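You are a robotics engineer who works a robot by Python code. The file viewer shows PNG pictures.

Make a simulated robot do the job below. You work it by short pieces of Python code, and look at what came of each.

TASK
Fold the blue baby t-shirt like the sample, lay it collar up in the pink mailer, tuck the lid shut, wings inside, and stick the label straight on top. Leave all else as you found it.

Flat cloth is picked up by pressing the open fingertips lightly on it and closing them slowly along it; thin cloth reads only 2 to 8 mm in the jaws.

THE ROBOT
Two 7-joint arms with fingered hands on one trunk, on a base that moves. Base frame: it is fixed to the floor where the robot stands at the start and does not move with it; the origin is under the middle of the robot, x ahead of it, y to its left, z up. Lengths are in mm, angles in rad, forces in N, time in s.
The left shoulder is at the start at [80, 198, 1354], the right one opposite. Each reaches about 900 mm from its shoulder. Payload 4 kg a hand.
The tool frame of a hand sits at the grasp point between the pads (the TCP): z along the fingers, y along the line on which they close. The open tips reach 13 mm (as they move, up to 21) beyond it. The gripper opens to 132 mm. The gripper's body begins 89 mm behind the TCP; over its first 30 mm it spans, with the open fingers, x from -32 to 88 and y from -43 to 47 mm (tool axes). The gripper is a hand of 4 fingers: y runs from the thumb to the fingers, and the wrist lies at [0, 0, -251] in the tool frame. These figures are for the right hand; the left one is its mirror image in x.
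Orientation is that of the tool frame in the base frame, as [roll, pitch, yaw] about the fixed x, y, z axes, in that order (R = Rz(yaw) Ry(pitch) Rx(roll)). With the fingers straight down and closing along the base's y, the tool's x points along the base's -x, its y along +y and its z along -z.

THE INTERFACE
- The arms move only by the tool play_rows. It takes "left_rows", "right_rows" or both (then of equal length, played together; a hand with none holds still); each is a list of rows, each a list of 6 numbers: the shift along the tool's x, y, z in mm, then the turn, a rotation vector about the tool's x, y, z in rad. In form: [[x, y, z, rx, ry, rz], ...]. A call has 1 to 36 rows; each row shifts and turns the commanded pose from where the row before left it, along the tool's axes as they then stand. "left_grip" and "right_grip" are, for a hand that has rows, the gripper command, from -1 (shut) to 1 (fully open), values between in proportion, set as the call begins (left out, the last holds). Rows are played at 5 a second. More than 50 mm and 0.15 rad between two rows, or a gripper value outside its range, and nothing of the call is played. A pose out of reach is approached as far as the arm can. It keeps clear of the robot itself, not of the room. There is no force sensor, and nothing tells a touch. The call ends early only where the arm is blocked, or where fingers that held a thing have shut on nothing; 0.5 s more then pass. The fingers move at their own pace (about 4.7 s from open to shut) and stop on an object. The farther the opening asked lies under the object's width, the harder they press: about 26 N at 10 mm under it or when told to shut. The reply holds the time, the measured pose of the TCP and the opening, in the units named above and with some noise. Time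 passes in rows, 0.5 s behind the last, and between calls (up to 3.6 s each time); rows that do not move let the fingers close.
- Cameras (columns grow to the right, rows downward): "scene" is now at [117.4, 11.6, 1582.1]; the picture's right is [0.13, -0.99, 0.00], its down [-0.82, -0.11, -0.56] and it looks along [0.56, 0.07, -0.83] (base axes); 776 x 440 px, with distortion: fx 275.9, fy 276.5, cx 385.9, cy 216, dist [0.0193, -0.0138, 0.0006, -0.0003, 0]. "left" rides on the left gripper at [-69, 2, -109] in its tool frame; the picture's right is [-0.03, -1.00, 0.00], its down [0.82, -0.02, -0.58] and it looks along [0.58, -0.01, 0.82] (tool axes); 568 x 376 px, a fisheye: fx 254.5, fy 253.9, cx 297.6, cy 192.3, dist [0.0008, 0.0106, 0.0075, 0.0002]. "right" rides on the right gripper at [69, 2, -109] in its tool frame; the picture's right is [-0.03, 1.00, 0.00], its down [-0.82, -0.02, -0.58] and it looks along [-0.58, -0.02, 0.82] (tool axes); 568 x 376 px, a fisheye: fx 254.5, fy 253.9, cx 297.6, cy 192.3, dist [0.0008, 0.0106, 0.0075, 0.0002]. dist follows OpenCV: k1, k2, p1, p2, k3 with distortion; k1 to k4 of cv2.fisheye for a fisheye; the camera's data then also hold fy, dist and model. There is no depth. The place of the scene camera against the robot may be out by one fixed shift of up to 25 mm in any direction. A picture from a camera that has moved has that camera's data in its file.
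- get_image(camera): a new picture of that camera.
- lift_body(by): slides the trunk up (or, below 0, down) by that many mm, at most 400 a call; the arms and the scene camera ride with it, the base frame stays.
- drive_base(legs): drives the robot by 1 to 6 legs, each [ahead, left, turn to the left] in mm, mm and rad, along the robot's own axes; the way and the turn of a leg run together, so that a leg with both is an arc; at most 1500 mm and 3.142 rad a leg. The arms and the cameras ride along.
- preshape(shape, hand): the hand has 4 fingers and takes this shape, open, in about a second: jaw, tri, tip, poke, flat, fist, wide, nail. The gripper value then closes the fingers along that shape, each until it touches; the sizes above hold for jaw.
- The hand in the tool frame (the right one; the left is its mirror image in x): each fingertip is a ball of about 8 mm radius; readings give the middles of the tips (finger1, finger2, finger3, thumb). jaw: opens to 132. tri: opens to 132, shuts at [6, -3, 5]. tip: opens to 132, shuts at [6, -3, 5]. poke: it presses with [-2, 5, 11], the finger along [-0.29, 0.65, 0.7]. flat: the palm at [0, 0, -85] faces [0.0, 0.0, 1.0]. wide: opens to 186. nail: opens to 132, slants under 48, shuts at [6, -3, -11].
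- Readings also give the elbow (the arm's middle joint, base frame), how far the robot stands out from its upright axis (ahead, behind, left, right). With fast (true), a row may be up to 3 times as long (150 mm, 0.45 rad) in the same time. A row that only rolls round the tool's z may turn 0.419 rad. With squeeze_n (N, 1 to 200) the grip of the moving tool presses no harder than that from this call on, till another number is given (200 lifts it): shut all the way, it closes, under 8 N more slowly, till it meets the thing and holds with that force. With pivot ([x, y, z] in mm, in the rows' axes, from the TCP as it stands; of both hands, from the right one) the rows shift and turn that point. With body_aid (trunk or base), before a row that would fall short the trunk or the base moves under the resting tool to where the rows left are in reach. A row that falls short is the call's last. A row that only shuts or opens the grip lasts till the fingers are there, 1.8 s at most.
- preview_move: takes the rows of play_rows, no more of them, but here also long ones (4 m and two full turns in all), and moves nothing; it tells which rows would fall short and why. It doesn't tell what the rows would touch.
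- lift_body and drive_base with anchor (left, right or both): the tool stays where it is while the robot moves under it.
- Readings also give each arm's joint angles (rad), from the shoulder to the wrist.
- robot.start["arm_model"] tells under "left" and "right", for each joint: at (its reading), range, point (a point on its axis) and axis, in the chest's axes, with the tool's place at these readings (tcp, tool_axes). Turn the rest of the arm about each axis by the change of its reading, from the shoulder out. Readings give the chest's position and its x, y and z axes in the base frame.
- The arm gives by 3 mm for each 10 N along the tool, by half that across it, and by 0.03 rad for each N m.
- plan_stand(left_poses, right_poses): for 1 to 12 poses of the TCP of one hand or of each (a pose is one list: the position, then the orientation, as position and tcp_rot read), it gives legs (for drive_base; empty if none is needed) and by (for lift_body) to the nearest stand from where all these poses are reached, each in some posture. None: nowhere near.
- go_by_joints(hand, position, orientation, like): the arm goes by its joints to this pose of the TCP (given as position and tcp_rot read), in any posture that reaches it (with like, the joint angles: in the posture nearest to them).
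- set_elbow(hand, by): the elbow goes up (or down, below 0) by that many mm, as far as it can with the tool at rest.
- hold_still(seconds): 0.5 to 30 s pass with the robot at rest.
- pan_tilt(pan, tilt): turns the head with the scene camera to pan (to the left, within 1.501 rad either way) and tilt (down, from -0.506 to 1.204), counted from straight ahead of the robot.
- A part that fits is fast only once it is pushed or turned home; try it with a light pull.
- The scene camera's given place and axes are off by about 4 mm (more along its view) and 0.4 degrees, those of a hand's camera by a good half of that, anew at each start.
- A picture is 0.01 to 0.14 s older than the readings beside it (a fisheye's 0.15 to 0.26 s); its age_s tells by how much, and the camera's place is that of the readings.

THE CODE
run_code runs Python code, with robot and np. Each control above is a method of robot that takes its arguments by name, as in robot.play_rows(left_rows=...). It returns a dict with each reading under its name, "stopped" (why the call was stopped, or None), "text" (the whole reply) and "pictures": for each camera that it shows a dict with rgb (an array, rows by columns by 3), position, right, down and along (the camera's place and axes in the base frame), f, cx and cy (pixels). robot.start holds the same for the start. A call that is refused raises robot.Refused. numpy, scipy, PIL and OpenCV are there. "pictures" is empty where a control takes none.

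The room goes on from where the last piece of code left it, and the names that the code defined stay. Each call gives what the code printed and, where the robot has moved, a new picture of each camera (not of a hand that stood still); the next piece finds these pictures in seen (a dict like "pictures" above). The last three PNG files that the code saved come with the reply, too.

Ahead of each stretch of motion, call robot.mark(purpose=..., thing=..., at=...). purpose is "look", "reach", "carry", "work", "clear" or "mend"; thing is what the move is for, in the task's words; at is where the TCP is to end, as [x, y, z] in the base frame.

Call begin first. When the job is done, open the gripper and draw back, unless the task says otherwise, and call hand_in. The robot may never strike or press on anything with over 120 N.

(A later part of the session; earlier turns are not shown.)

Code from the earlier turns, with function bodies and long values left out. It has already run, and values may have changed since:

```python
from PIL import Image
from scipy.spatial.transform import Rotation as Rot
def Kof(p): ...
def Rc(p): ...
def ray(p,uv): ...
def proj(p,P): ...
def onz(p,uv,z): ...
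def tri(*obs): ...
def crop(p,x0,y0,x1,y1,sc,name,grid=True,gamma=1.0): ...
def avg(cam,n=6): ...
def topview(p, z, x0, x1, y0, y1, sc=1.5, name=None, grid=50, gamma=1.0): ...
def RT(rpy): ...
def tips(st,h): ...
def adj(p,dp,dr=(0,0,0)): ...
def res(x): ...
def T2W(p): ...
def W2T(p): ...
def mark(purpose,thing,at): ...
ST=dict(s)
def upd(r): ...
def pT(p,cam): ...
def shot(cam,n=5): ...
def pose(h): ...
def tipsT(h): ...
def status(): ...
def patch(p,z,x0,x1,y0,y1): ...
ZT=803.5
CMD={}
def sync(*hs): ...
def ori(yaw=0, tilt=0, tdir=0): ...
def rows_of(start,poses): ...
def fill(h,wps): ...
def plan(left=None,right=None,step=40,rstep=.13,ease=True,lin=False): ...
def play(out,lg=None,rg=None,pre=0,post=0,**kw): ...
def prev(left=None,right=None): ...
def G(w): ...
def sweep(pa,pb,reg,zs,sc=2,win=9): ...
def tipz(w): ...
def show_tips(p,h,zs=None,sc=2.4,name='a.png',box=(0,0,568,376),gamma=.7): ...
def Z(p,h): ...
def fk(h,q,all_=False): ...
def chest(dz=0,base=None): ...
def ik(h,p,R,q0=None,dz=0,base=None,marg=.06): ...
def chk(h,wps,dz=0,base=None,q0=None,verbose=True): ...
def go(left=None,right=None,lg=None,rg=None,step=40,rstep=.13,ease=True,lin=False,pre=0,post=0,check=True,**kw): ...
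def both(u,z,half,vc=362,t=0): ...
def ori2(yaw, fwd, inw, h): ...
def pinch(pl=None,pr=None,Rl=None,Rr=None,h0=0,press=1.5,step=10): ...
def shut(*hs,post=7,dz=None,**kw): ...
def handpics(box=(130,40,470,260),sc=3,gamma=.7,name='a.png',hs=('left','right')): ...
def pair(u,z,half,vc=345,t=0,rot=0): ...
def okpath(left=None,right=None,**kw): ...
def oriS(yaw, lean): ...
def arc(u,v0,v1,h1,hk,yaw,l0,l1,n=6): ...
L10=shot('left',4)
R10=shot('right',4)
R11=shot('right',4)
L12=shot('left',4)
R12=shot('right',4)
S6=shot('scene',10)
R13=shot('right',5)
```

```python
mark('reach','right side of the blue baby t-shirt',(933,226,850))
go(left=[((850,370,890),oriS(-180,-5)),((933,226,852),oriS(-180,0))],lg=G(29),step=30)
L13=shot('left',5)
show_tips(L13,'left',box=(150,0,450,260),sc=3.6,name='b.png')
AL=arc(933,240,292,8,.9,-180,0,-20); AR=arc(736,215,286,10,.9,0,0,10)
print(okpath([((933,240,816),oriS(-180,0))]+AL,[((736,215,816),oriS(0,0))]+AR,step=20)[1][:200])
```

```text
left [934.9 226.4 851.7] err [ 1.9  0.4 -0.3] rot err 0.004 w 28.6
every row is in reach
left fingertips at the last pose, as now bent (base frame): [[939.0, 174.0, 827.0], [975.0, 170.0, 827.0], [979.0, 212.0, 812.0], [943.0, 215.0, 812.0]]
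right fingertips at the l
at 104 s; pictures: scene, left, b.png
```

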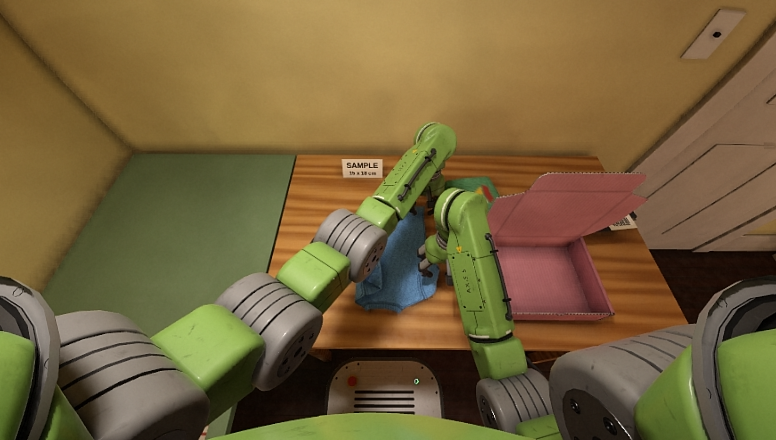

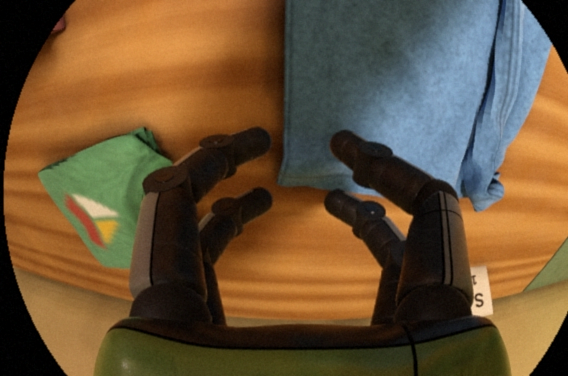

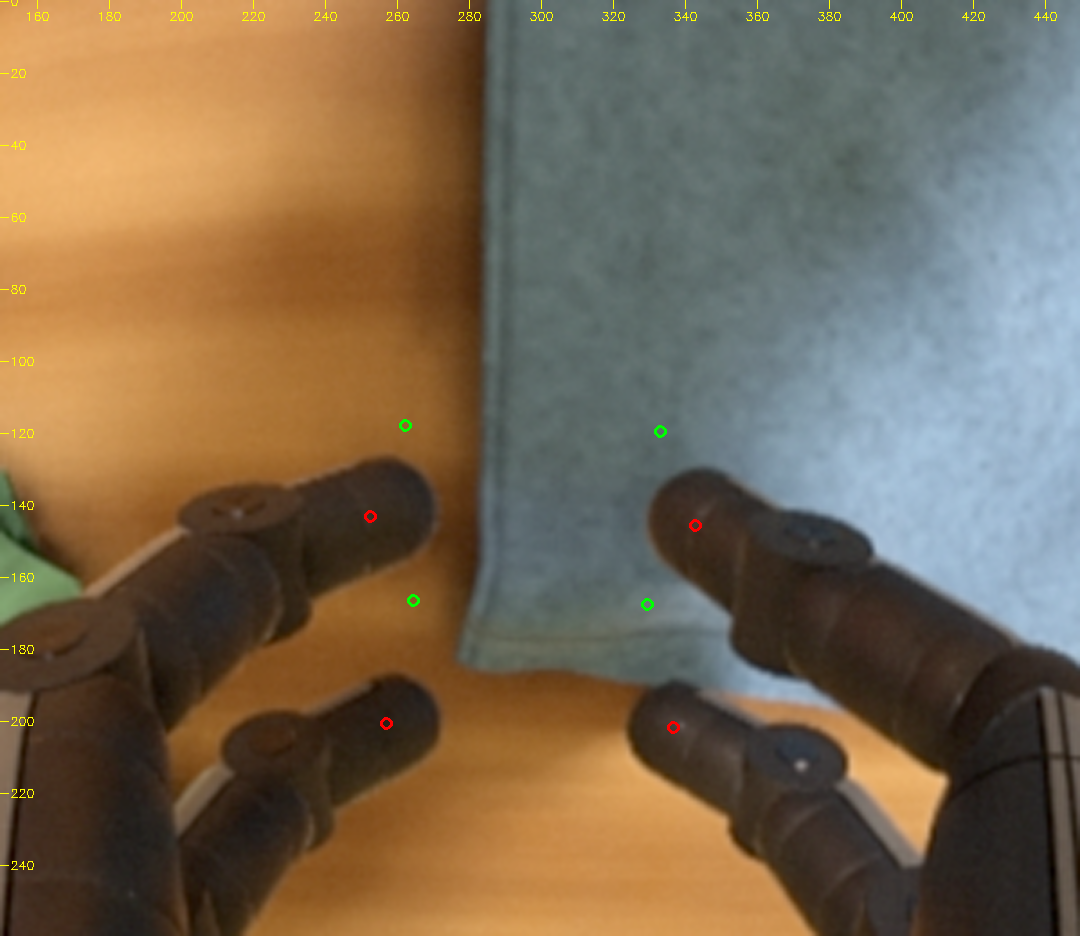

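```python
mark('reach','right side of the blue baby t-shirt',(736,201,815))
go(left=[(931,228,824),(931,228,814)],right=[(736,201,826),(736,201,815)],step=12)
go(left=[(931,242,814)],right=[(736,215,815)],lg=-1,rg=-1,step=2.8,ease=False,post=4,check=False)
for h in('left','right'): print(ST[h+'_fingertips'])
handpics()
```

```text
left [932.2 228.1 814.8] err [1.2 0.1 0.8] rot err 0.004 w 28.6
right [737.5 201.2 816.8] err [1.5 0.2 1.8] rot err 0.005 w 30.2
left [932.6 241.2 815.7] err [ 1.6 -0.8  1.7] rot err 0.003 w 0.0
right [738.1 214.4 817.3] err [ 2.1 -0.6  2.3] rot err 0.005 w 0.0
[[-18.2, 7.2, 6.1], [17.2, 8.3, 5.8], [18.2, -7.5, 6.4], [-17.9, -7.7, 6.1]]
[[17.5, 7.2, 5.6], [-18.1, 7.7, 5.2], [-17.7, -7.0, 6.8], [18.0, -8.3, 5.8]]
at 108 s; pictures: scene, right, left, a.png
```

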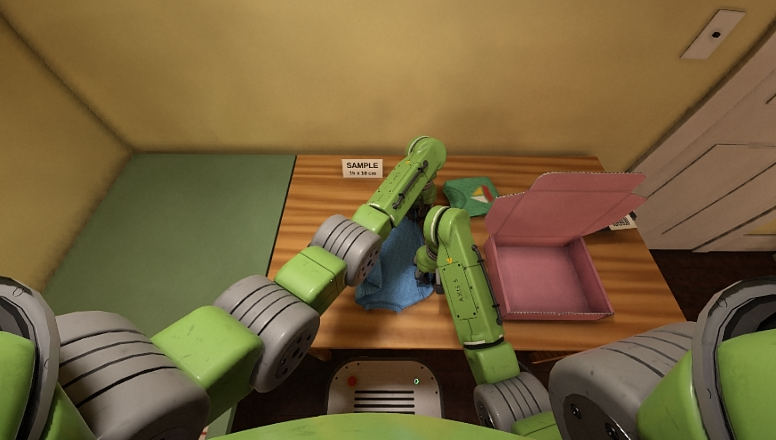

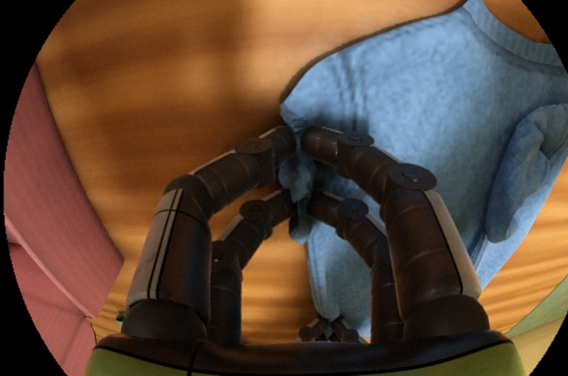

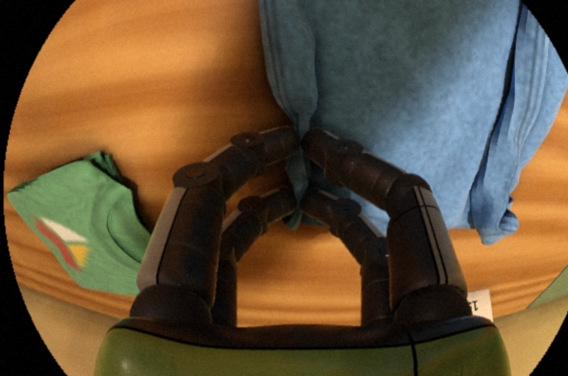

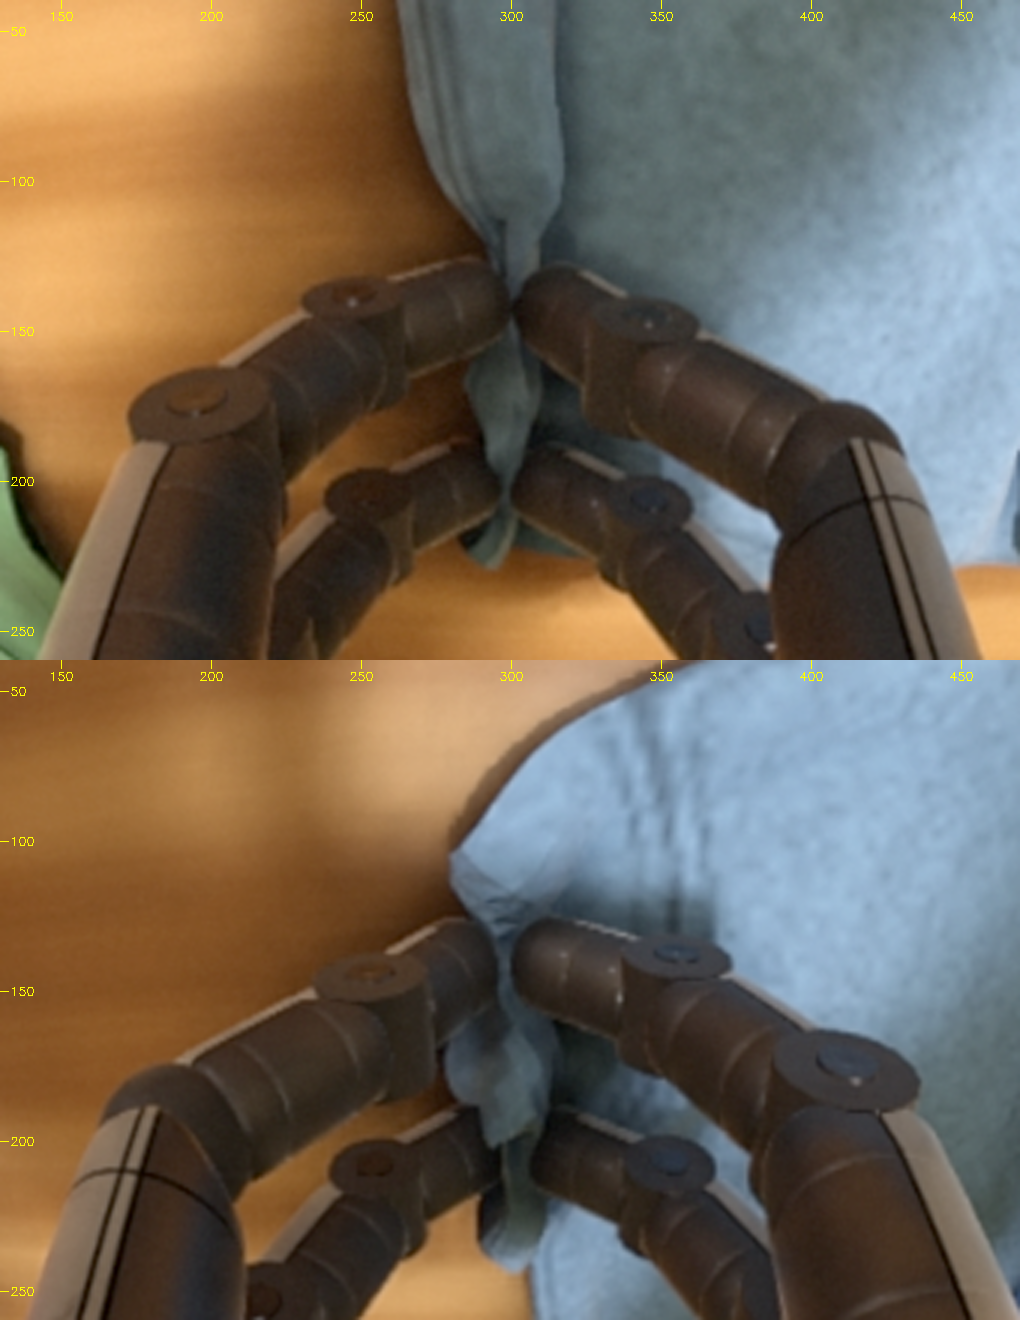

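```python
AL=arc(931,242,292,8,.9,-180,0,-20); AR=arc(736,215,288,10,.9,0,0,10)
mark('work','right side of the blue baby t-shirt',AR[-1][0])
go(left=AL,right=AR,step=11)
def look2(name='a.png',reg=(620,1000,190,470),z=ZT+8,sc=2.4):
    global L10,R10
    L10=shot('left',4);R10=shot('right',4)
    Image.fromarray(np.hstack([topview(L10,z,*reg,sc,None,grid=20,gamma=.7),topview(R10,z,*reg,sc,None,grid=20,gamma=.7)])).save(name)
look2()
Image.fromarray(np.vstack([crop(p,130,0,470,270,2.6,None,gamma=.6) for p in(L10,R10)])).save('b.png')
```

```text
left [932.4 292.2 824.2] err [ 1.4  0.2 -0.3] rot err 0.002 w 0.0
right [737.9 287.5 826.3] err [ 1.9 -0.5 -0.2] rot err 0.003 w 0.0
at 111 s; pictures: scene, right, left, a.png, b.png
```

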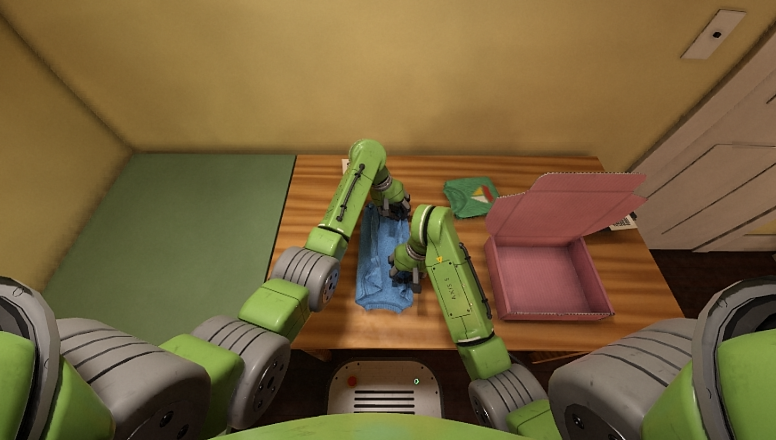

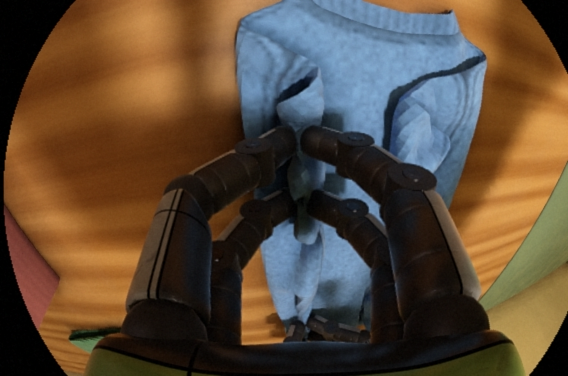

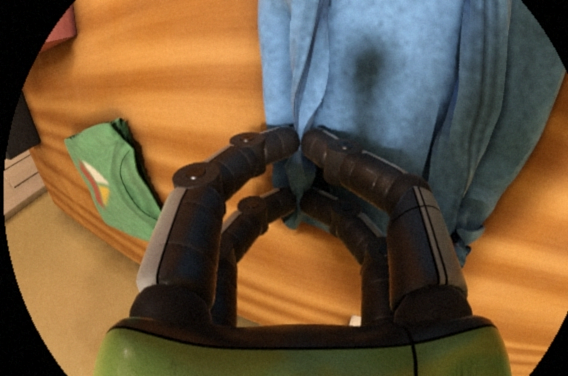

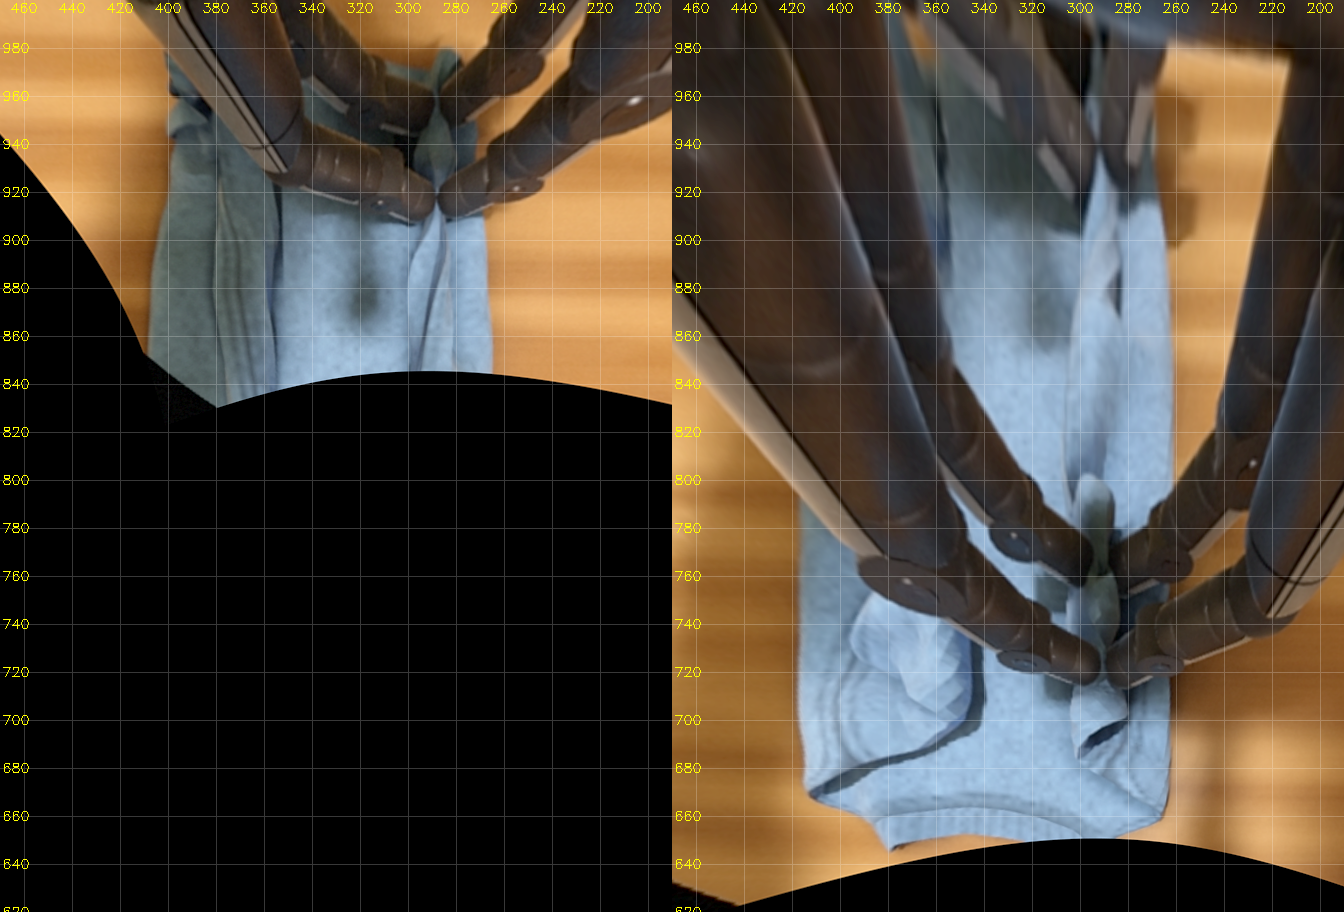

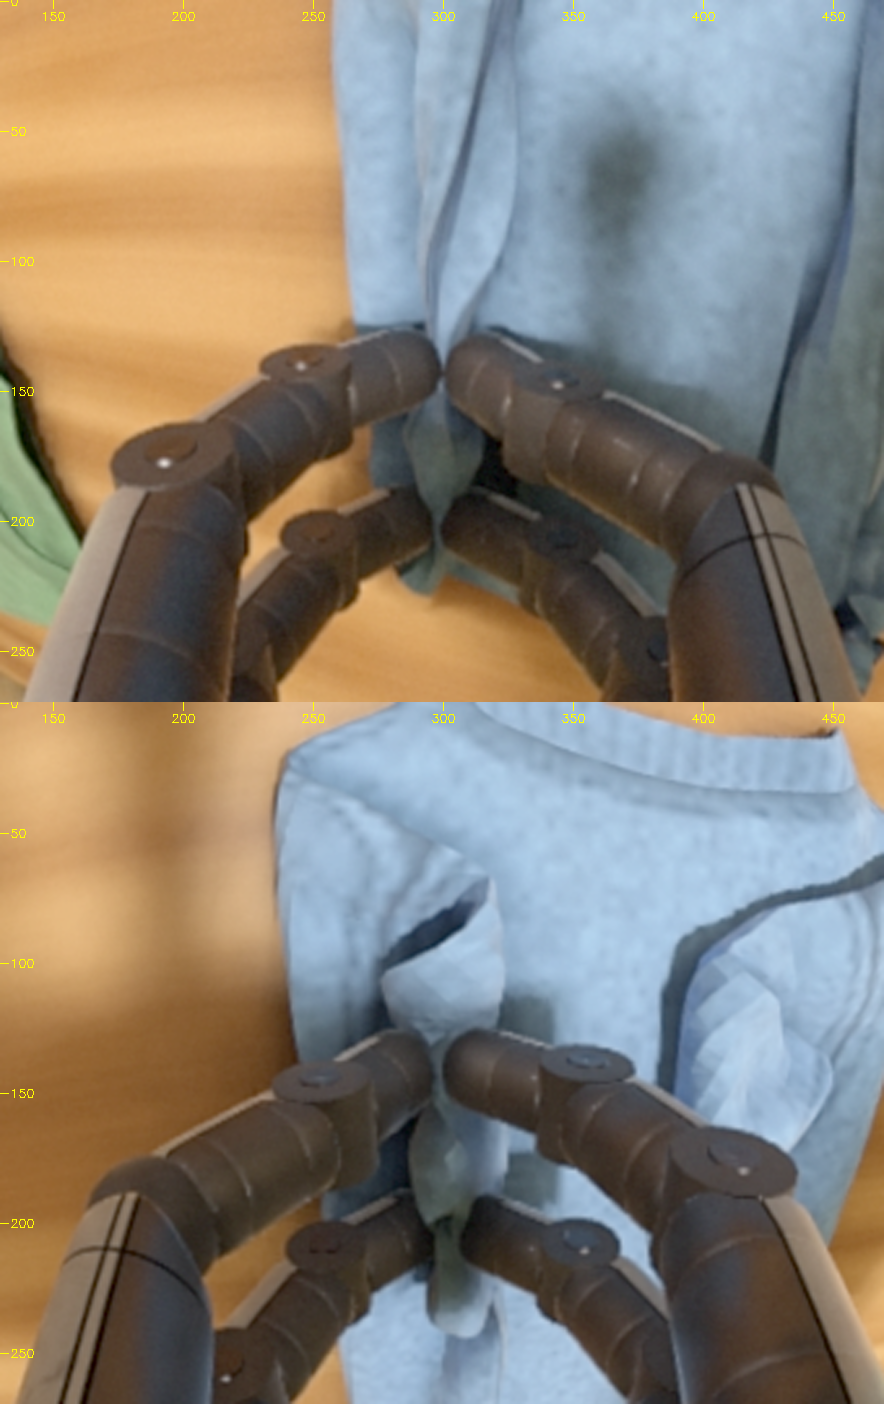

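```python
mark('clear','right side of the blue baby t-shirt',(736,300,880))
Rl=oriS(-180,-10);Rr=oriS(0,8)
go(left=[((931,294,821),Rl)],right=[((736,290,823),Rr)],lg=G(26),rg=G(26),step=1.2,rstep=.045,ease=False,check=False)
go(left=[(931,304,823),(931,308,850),((925,330,890),oriS(-180,-10))],right=[(736,299,825),(736,302,852),((730,260,890),oriS(0,5))],step=9,check=True)
look2()
S7=shot('scene',8);topview(S7,ZT+4,620,1000,190,470,2.6,'b.png',grid=20)
```

```text
left [932.8 293.7 820.7] err [ 1.8 -0.3 -0.3] rot err 0.003 w 27.0
right [737.3 289.5 823.1] err [ 1.3 -0.5  0.1] rot err 0.003 w 26.7
left [926.4 329.5 889.5] err [ 1.4 -0.5 -0.5] rot err 0.004 w 25.1
right [731.7 259.2 889.9] err [ 1.7 -0.8 -0.1] rot err 0.003 w 24.3
at 115 s; pictures: scene, right, left, a.png, b.png
```

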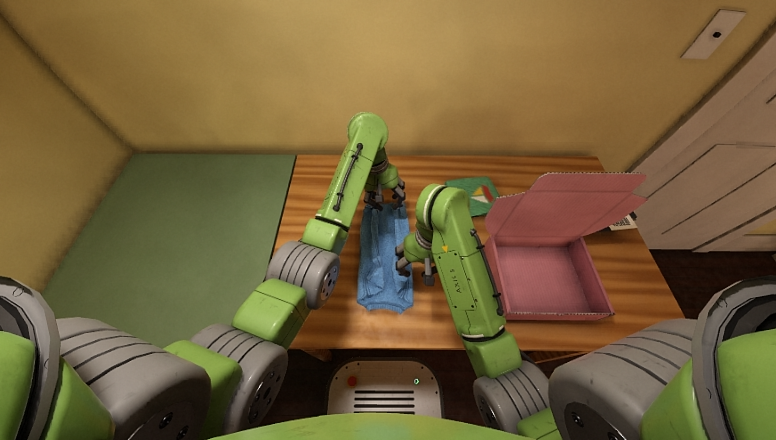

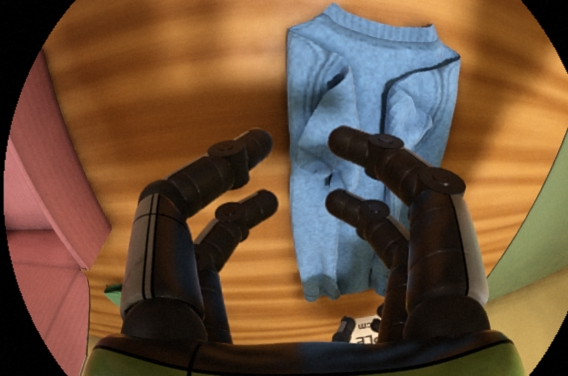

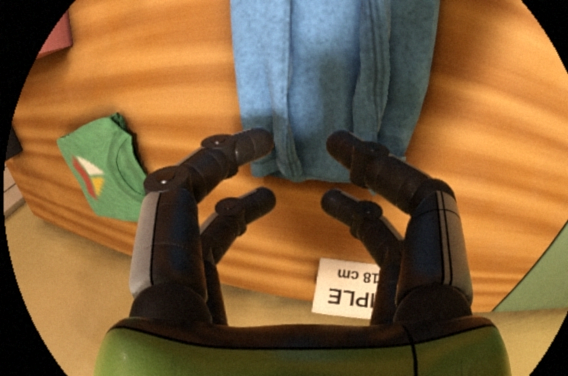

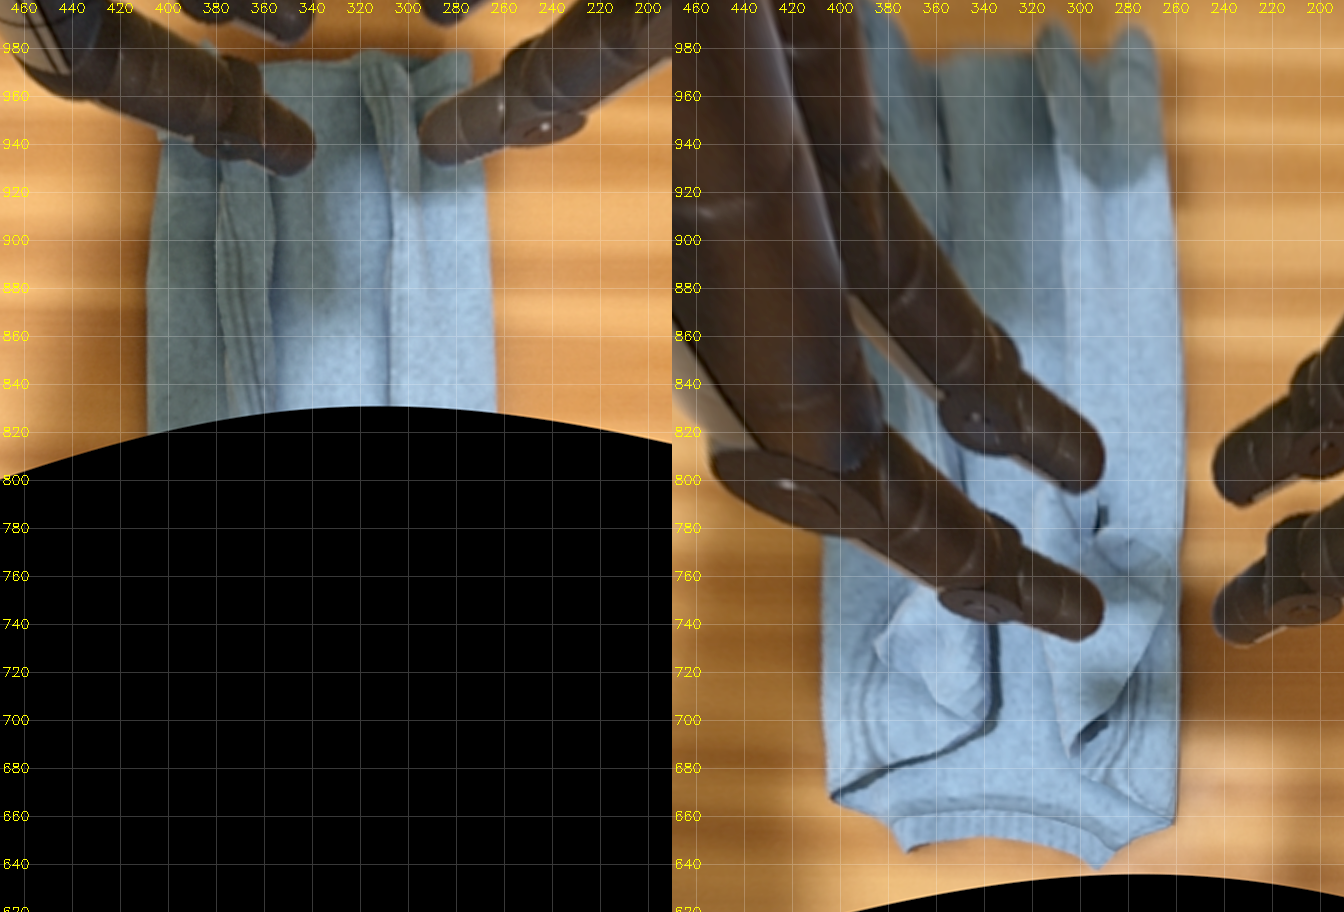

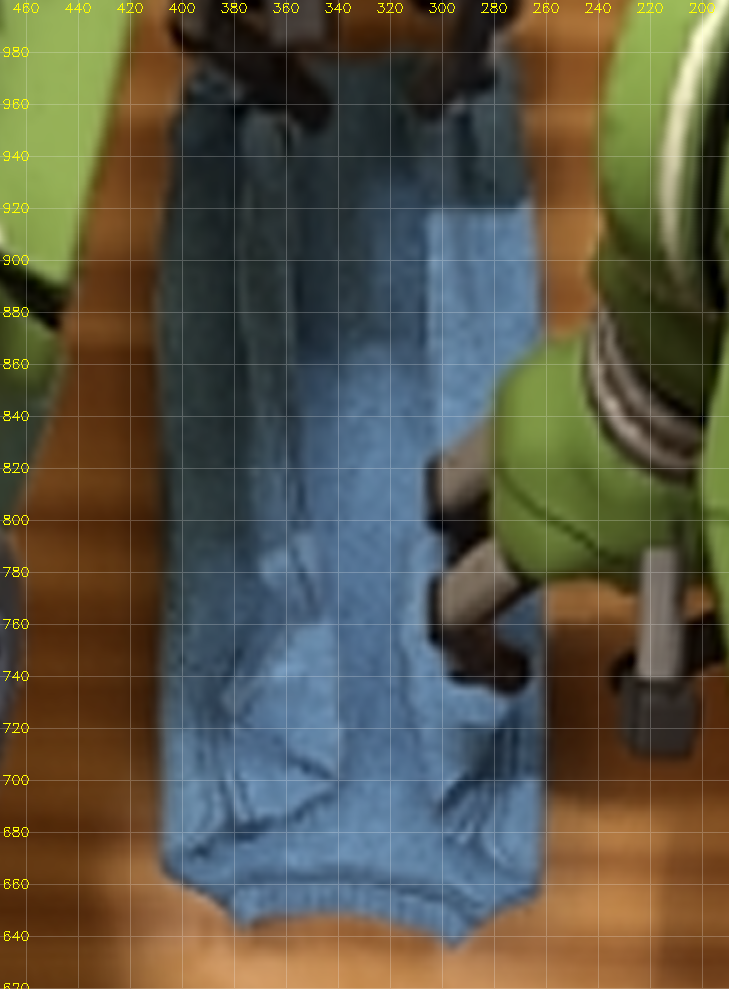

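```python
def cam_tool(h):
    p=shot(h,1); P,R=pose(h); q=dict(p); q['position']=R.T@(p['position']-P)
    for k in('right','down','along'): q[k]=R.T@p[k]
    return q
CT={h:cam_tool(h) for h in('left','right')}
def onx(p,uv,x):
    d=ray(p,uv); t=(x-p['position'][0])/d[:,0]; return p['position']+d*t[:,None]
print('closed: joints',onx(CT['right'],[(412,177),(360,140),(258,146)],27))
print('closed: outer',onx(CT['right'],[(436,185),(165,200),(460,240),(140,240),(485,300),(122,300),(385,143)],18))
for sp in(110,100,90,80):
    for ln in(0,5,10):
        t=robot.preview_move(left_rows=rows_of(CMD['left'],[((925,420,890),oriS(-225,0)),((945,335+sp/2,830),oriS(-270,-ln)),((690,335+sp/2,840),oriS(-270,-ln))]),right_rows=rows_of(CMD['right'],[((800,220,890),oriS(45,0)),((945,335-sp/2,830),oriS(90,ln)),((690,335-sp/2,840),oriS(90,ln))]))['text']
        print(sp,ln,t[:150].replace('\n',' '))
crop(S7,475,160,655,330,7,'a.png')
```

```text
closed: joints [[ 27.   38.9 -41.5]
 [ 27.   26.9 -11.8]
 [ 27.  -15.4 -16.1]]
closed: outer [[ 18.   55.2 -33.3]
 [ 18.  -49.7 -39.5]
 [ 18.   50.2 -63.3]
 [ 18.  -50.  -60.9]
 [ 18.   47.8 -85. ]
 [ 18.  -45.3 -83.2]
 [ 18.   44.7   5.4]]
110 0 every row is in reach left fingertips at the last pose, as now bent (base frame): [[709.0, 337.0, 834.0], [705.0, 301.0, 834.0], [747.0, 296.0, 834.0]
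110 5 every row is in reach left fingertips at the last pose, as now bent (base frame): [[709.0, 336.0, 833.0], [705.0, 300.0, 836.0], [747.0, 296.0, 836.0]
110 10 every row is in reach left fingertips at the last pose, as now bent (base frame): [[709.0, 335.0, 831.0], [705.0, 300.0, 838.0], [747.0, 296.0, 838.0]
100 0 every row is in reach left fingertips at the last pose, as now bent (base frame): [[708.0, 332.0, 834.0], [705.0, 296.0, 834.0], [746.0, 291.0, 834.0]
100 5 every row is in reach left fingertips at the last pose, as now bent (base frame): [[708.0, 331.0, 833.0], [704.0, 295.0, 836.0], [746.0, 291.0, 836.0]
100 10 every row is in reach left fingertips at the last pose, as now bent (base frame): [[708.0, 330.0, 831.0], [704.0, 295.0, 838.0], [746.0, 291.0, 838.0]
90 0 left hand would fall short: row 3 (row 3: the arm would meet the other arm; short by 255.0 mm and 0.0 rad; another posture of the arm reaches the last
90 5 every row is in reach left fingertips at the last pose, as now bent (base frame): [[708.0, 326.0, 833.0], [704.0, 290.0, 836.0], [746.0, 286.0, 836.0]
90 10 every row is in reach left fingertips at the last pose, as now bent (base frame): [[708.0, 326.0, 831.0], [704.0, 290.0, 838.0], [746.0, 286.0, 838.0]
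80 0 left hand would fall short: row 3 (row 3: the arm would meet the other arm; short by 255.0 mm and 0.0 rad; another posture of the arm reaches the last
80 5 every row is in reach left fingertips at the last pose, as now bent (base frame): [[707.0, 321.0, 833.0], [703.0, 285.0, 836.0], [745.0, 281.0, 836.0]
80 10 every row is in reach left fingertips at the last pose, as now bent (base frame): [[707.0, 320.0, 831.0], [703.0, 285.0, 838.0], [745.0, 281.0, 838.0]
at 115 s; pictures: scene, a.png
```

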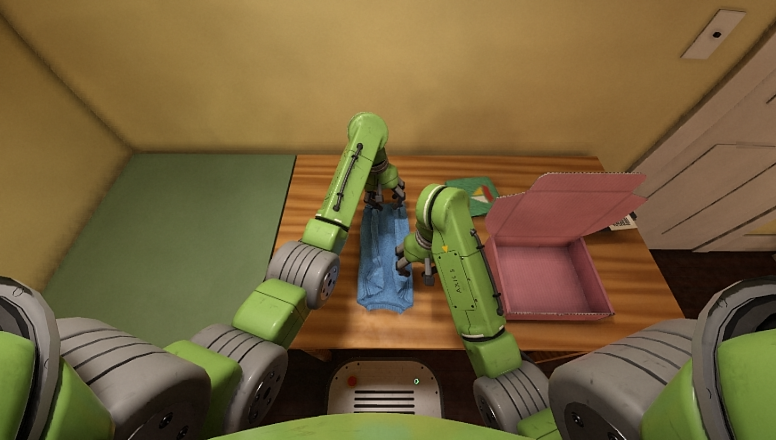

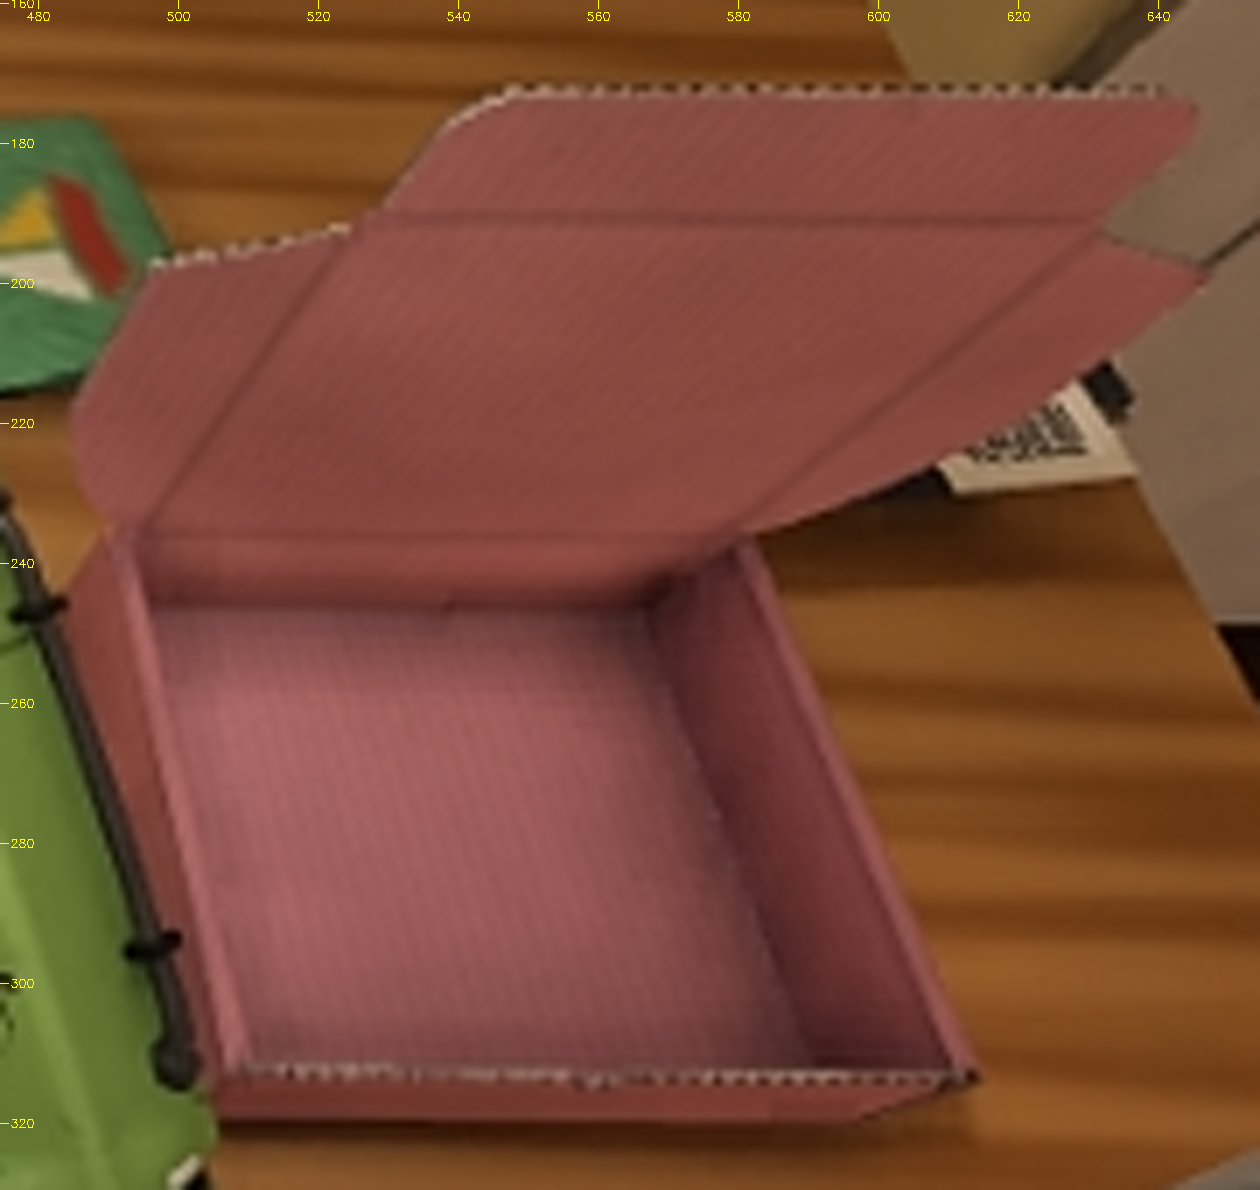

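```python
def oriH(h,fwd=0,ln=4):
    return Rot.from_euler('y',-fwd,degrees=True).as_matrix()@(oriS(-270,-ln) if h=='left' else oriS(90,ln))
def hp(u,z,fwd=0,vc=335,half=41): return ((np.array([u,vc+half,z]),oriH('left',fwd)),(np.array([u,vc-half,z]),oriH('right',fwd)))
a,b=hp(962,858)
Lw=[((940,385,892),oriS(-225,-6)),((955,392,880),oriH('left')),a];Rw=[((820,235,895),oriS(40,3)),((940,275,885),oriH('right')),b]
mark('reach','hem of the blue baby t-shirt',b[0])
go(left=Lw,right=Rw,lg=G(32),rg=G(32),step=30)
look2(reg=(860,1040,230,440),sc=3.2)
show_tips(R10,'right',box=(150,0,450,260),sc=2.3,name='b.png');show_tips(L10,'left',box=(150,0,450,260),sc=2.3,name='c.png')
```

```text
left [963.6 376.3 857.5] err [ 1.6  0.3 -0.5] rot err 0.002 w 31.1
right [963.6 292.7 857.5] err [ 1.6 -1.3 -0.5] rot err 0.004 w 31.1
at 119 s; pictures: scene, right, left, a.png, b.png, c.png
```

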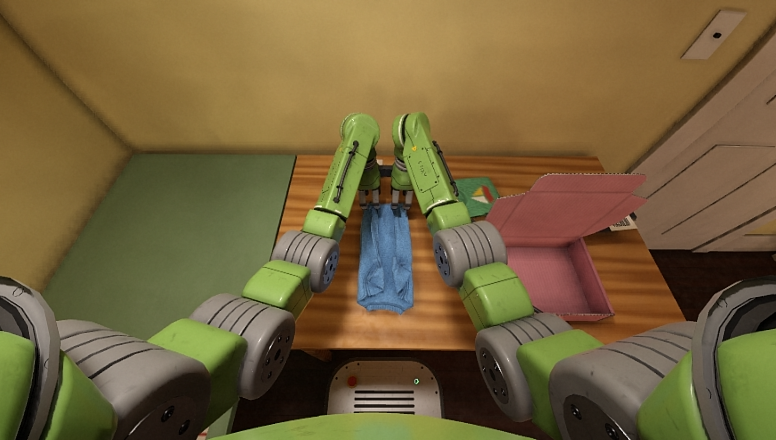

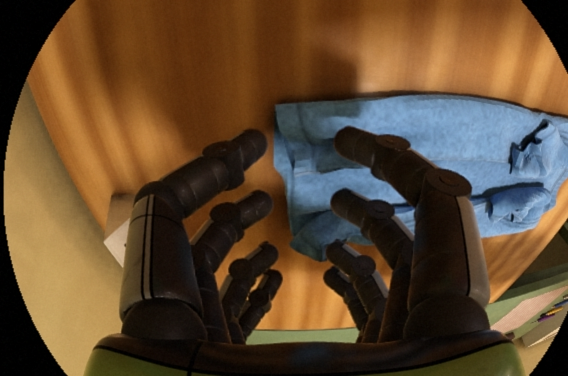

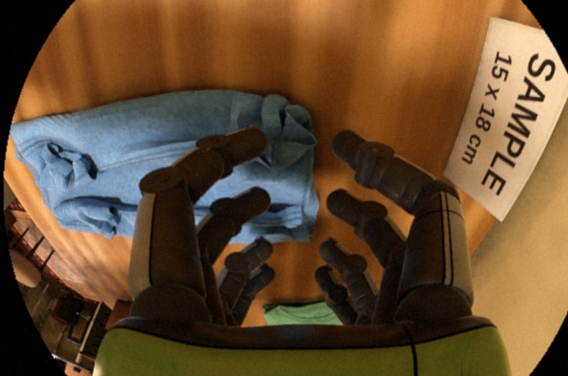

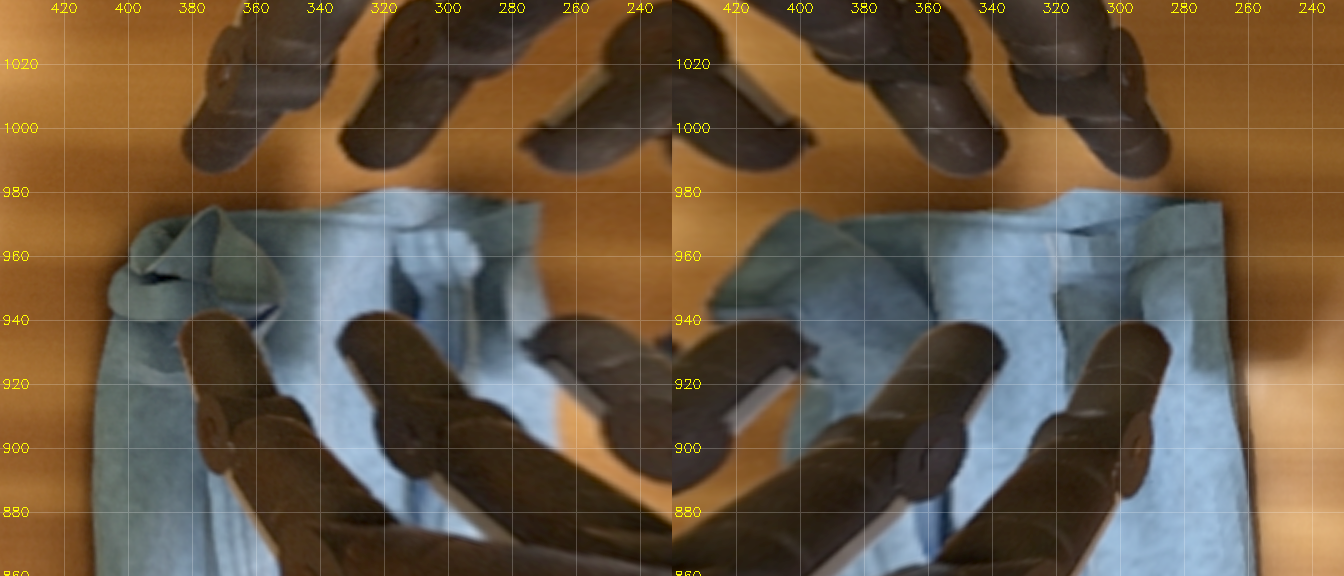

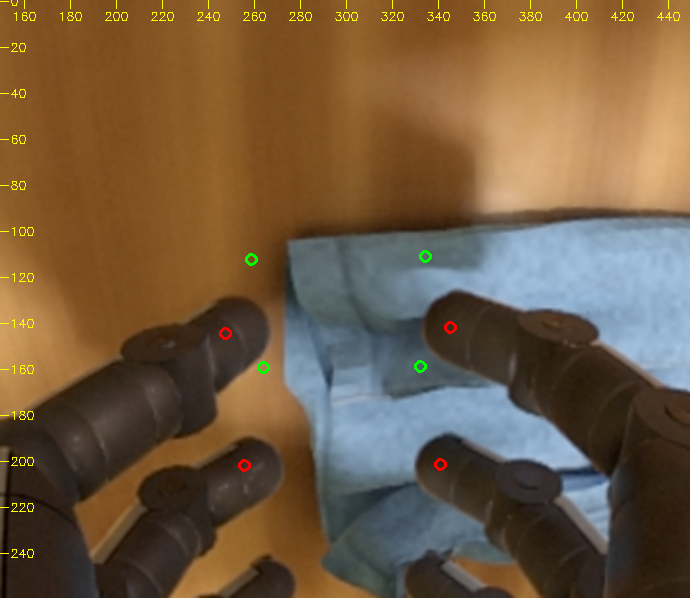

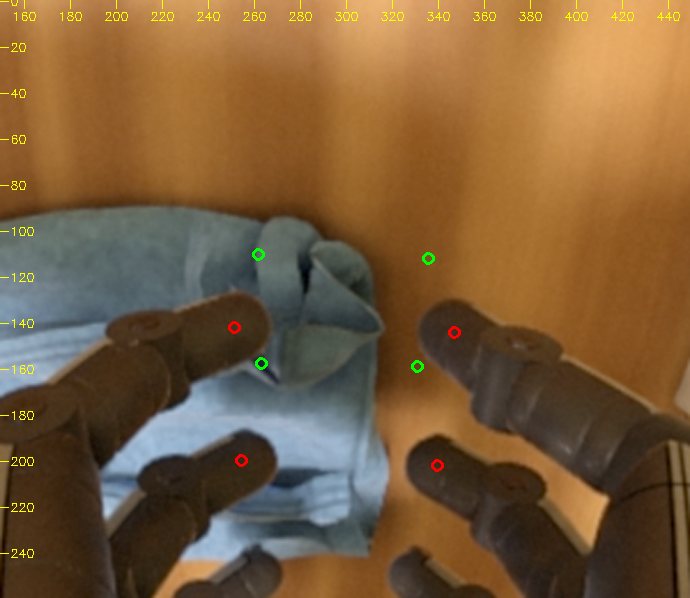

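```python
mark('reach','hem of the blue baby t-shirt',(944,296,816))
a1,b1=hp(959,826,vc=337);a2,b2=hp(959,815.5,vc=337);a3,b3=hp(944,815.5,vc=337)
go(left=[a1,a2],right=[b1,b2],step=12)
go(left=[a3],right=[b3],lg=-1,rg=-1,step=2.8,ease=False,post=4,check=False)
for h in('left','right'): print(ST[h+'_fingertips'])
handpics()
```

```text
left [961.  378.3 817.1] err [2.  0.3 1.6] rot err 0.003 w 31.3
right [960.5 295.2 817. ] err [ 1.5 -0.8  1.5] rot err 0.007 w 31.1
left [947.  377.9 817.5] err [ 3.  -0.1  2. ] rot err 0.006 w 0.0
right [946.7 295.3 817.2] err [ 2.7 -0.7  1.7] rot err 0.008 w 0.0
[[-17.8, 10.0, 5.0], [17.3, 6.7, 7.1], [18.1, -8.2, 5.4], [-17.5, -6.5, 6.3]]
[[18.8, 10.0, 5.2], [-18.4, 7.8, 5.7], [-18.0, -6.9, 5.5], [18.1, -4.9, 7.0]]
at 123 s; pictures: scene, right, left, a.png
```

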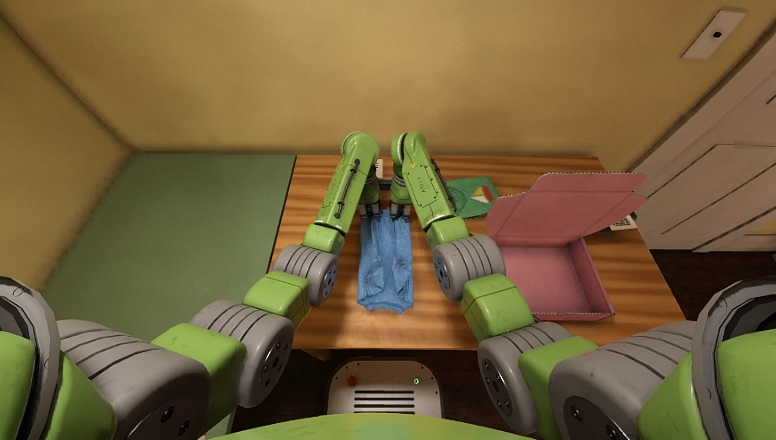

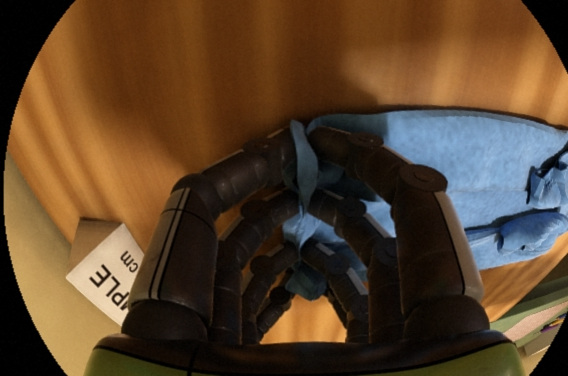

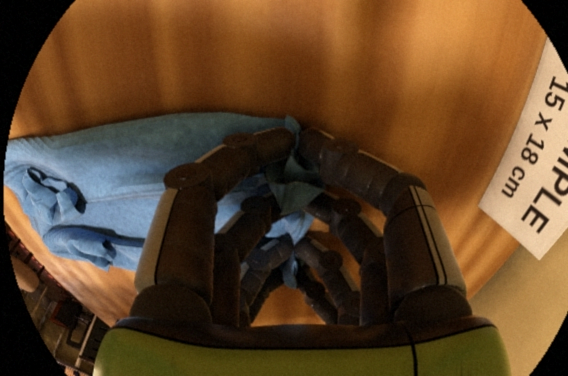

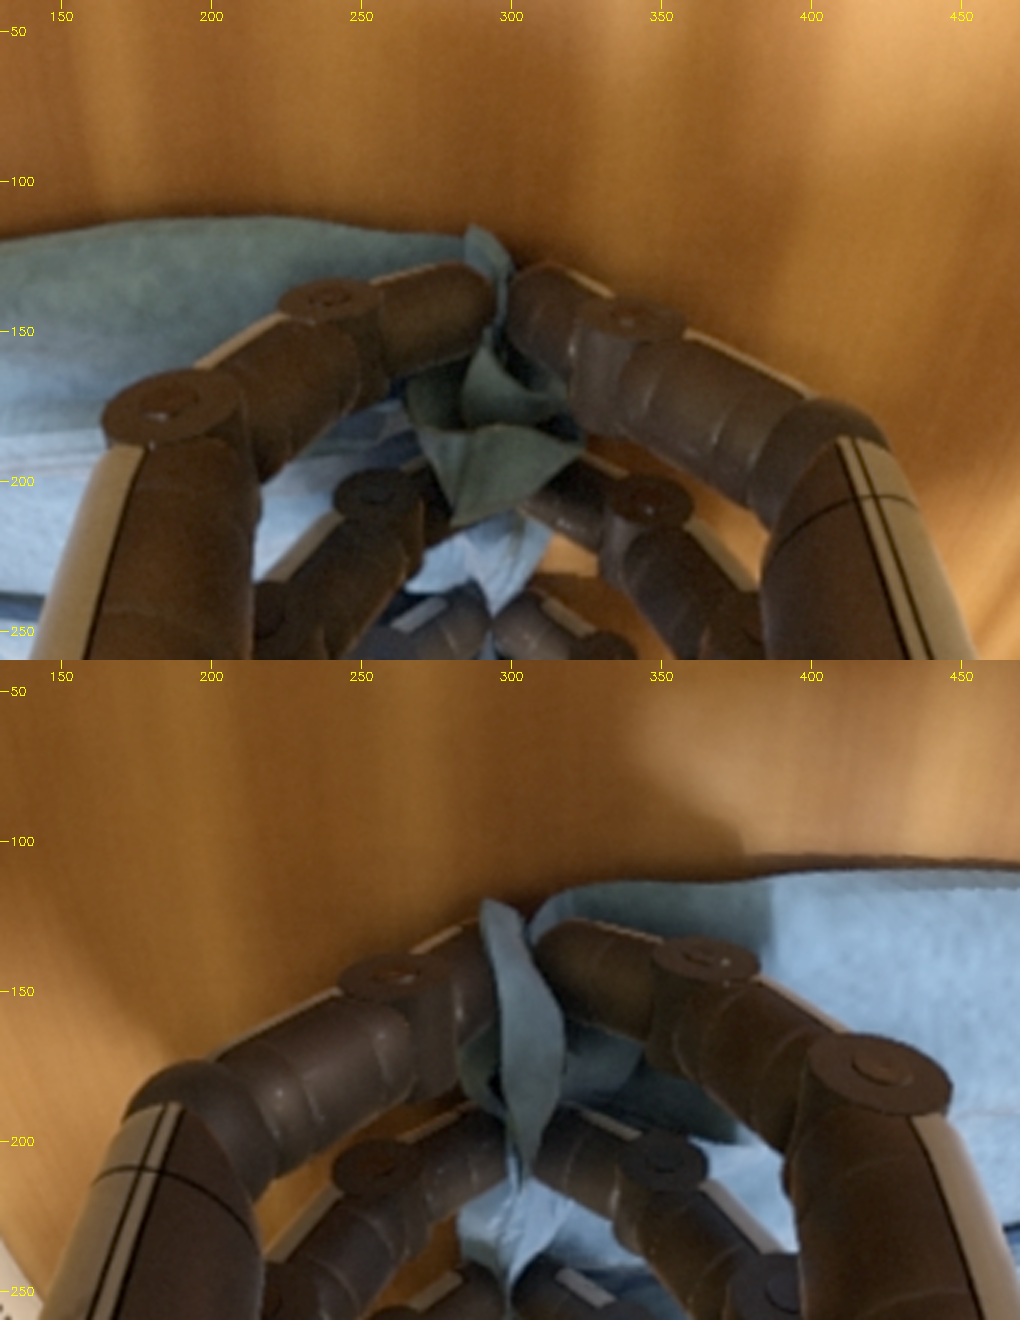

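```python
u0,u1=944,692
W=[]
for a in np.linspace(0,np.pi,9)[1:]:
    f=a/np.pi; W.append(hp((u0+u1)/2+(u0-u1)/2*np.cos(a),817+15*f+92*np.sin(a),20*f,vc=337-3*f))
mark('work','hem of the blue baby t-shirt',W[-1][1][0])
go(left=[w[0] for w in W],right=[w[1] for w in W],step=20)
look2(reg=(620,900,220,450),sc=2.9,z=ZT+10)
S8=shot('scene',6);topview(S8,ZT+10,600,900,200,470,3,'b.png',grid=20)
```

```text
left [692.7 375.4 832.3] err [0.7 0.4 0.3] rot err 0.003 w 0.0
right [693.6 292.5 832. ] err [ 1.6 -0.5  0. ] rot err 0.004 w 0.0
at 130 s; pictures: scene, right, left, a.png, b.png
```

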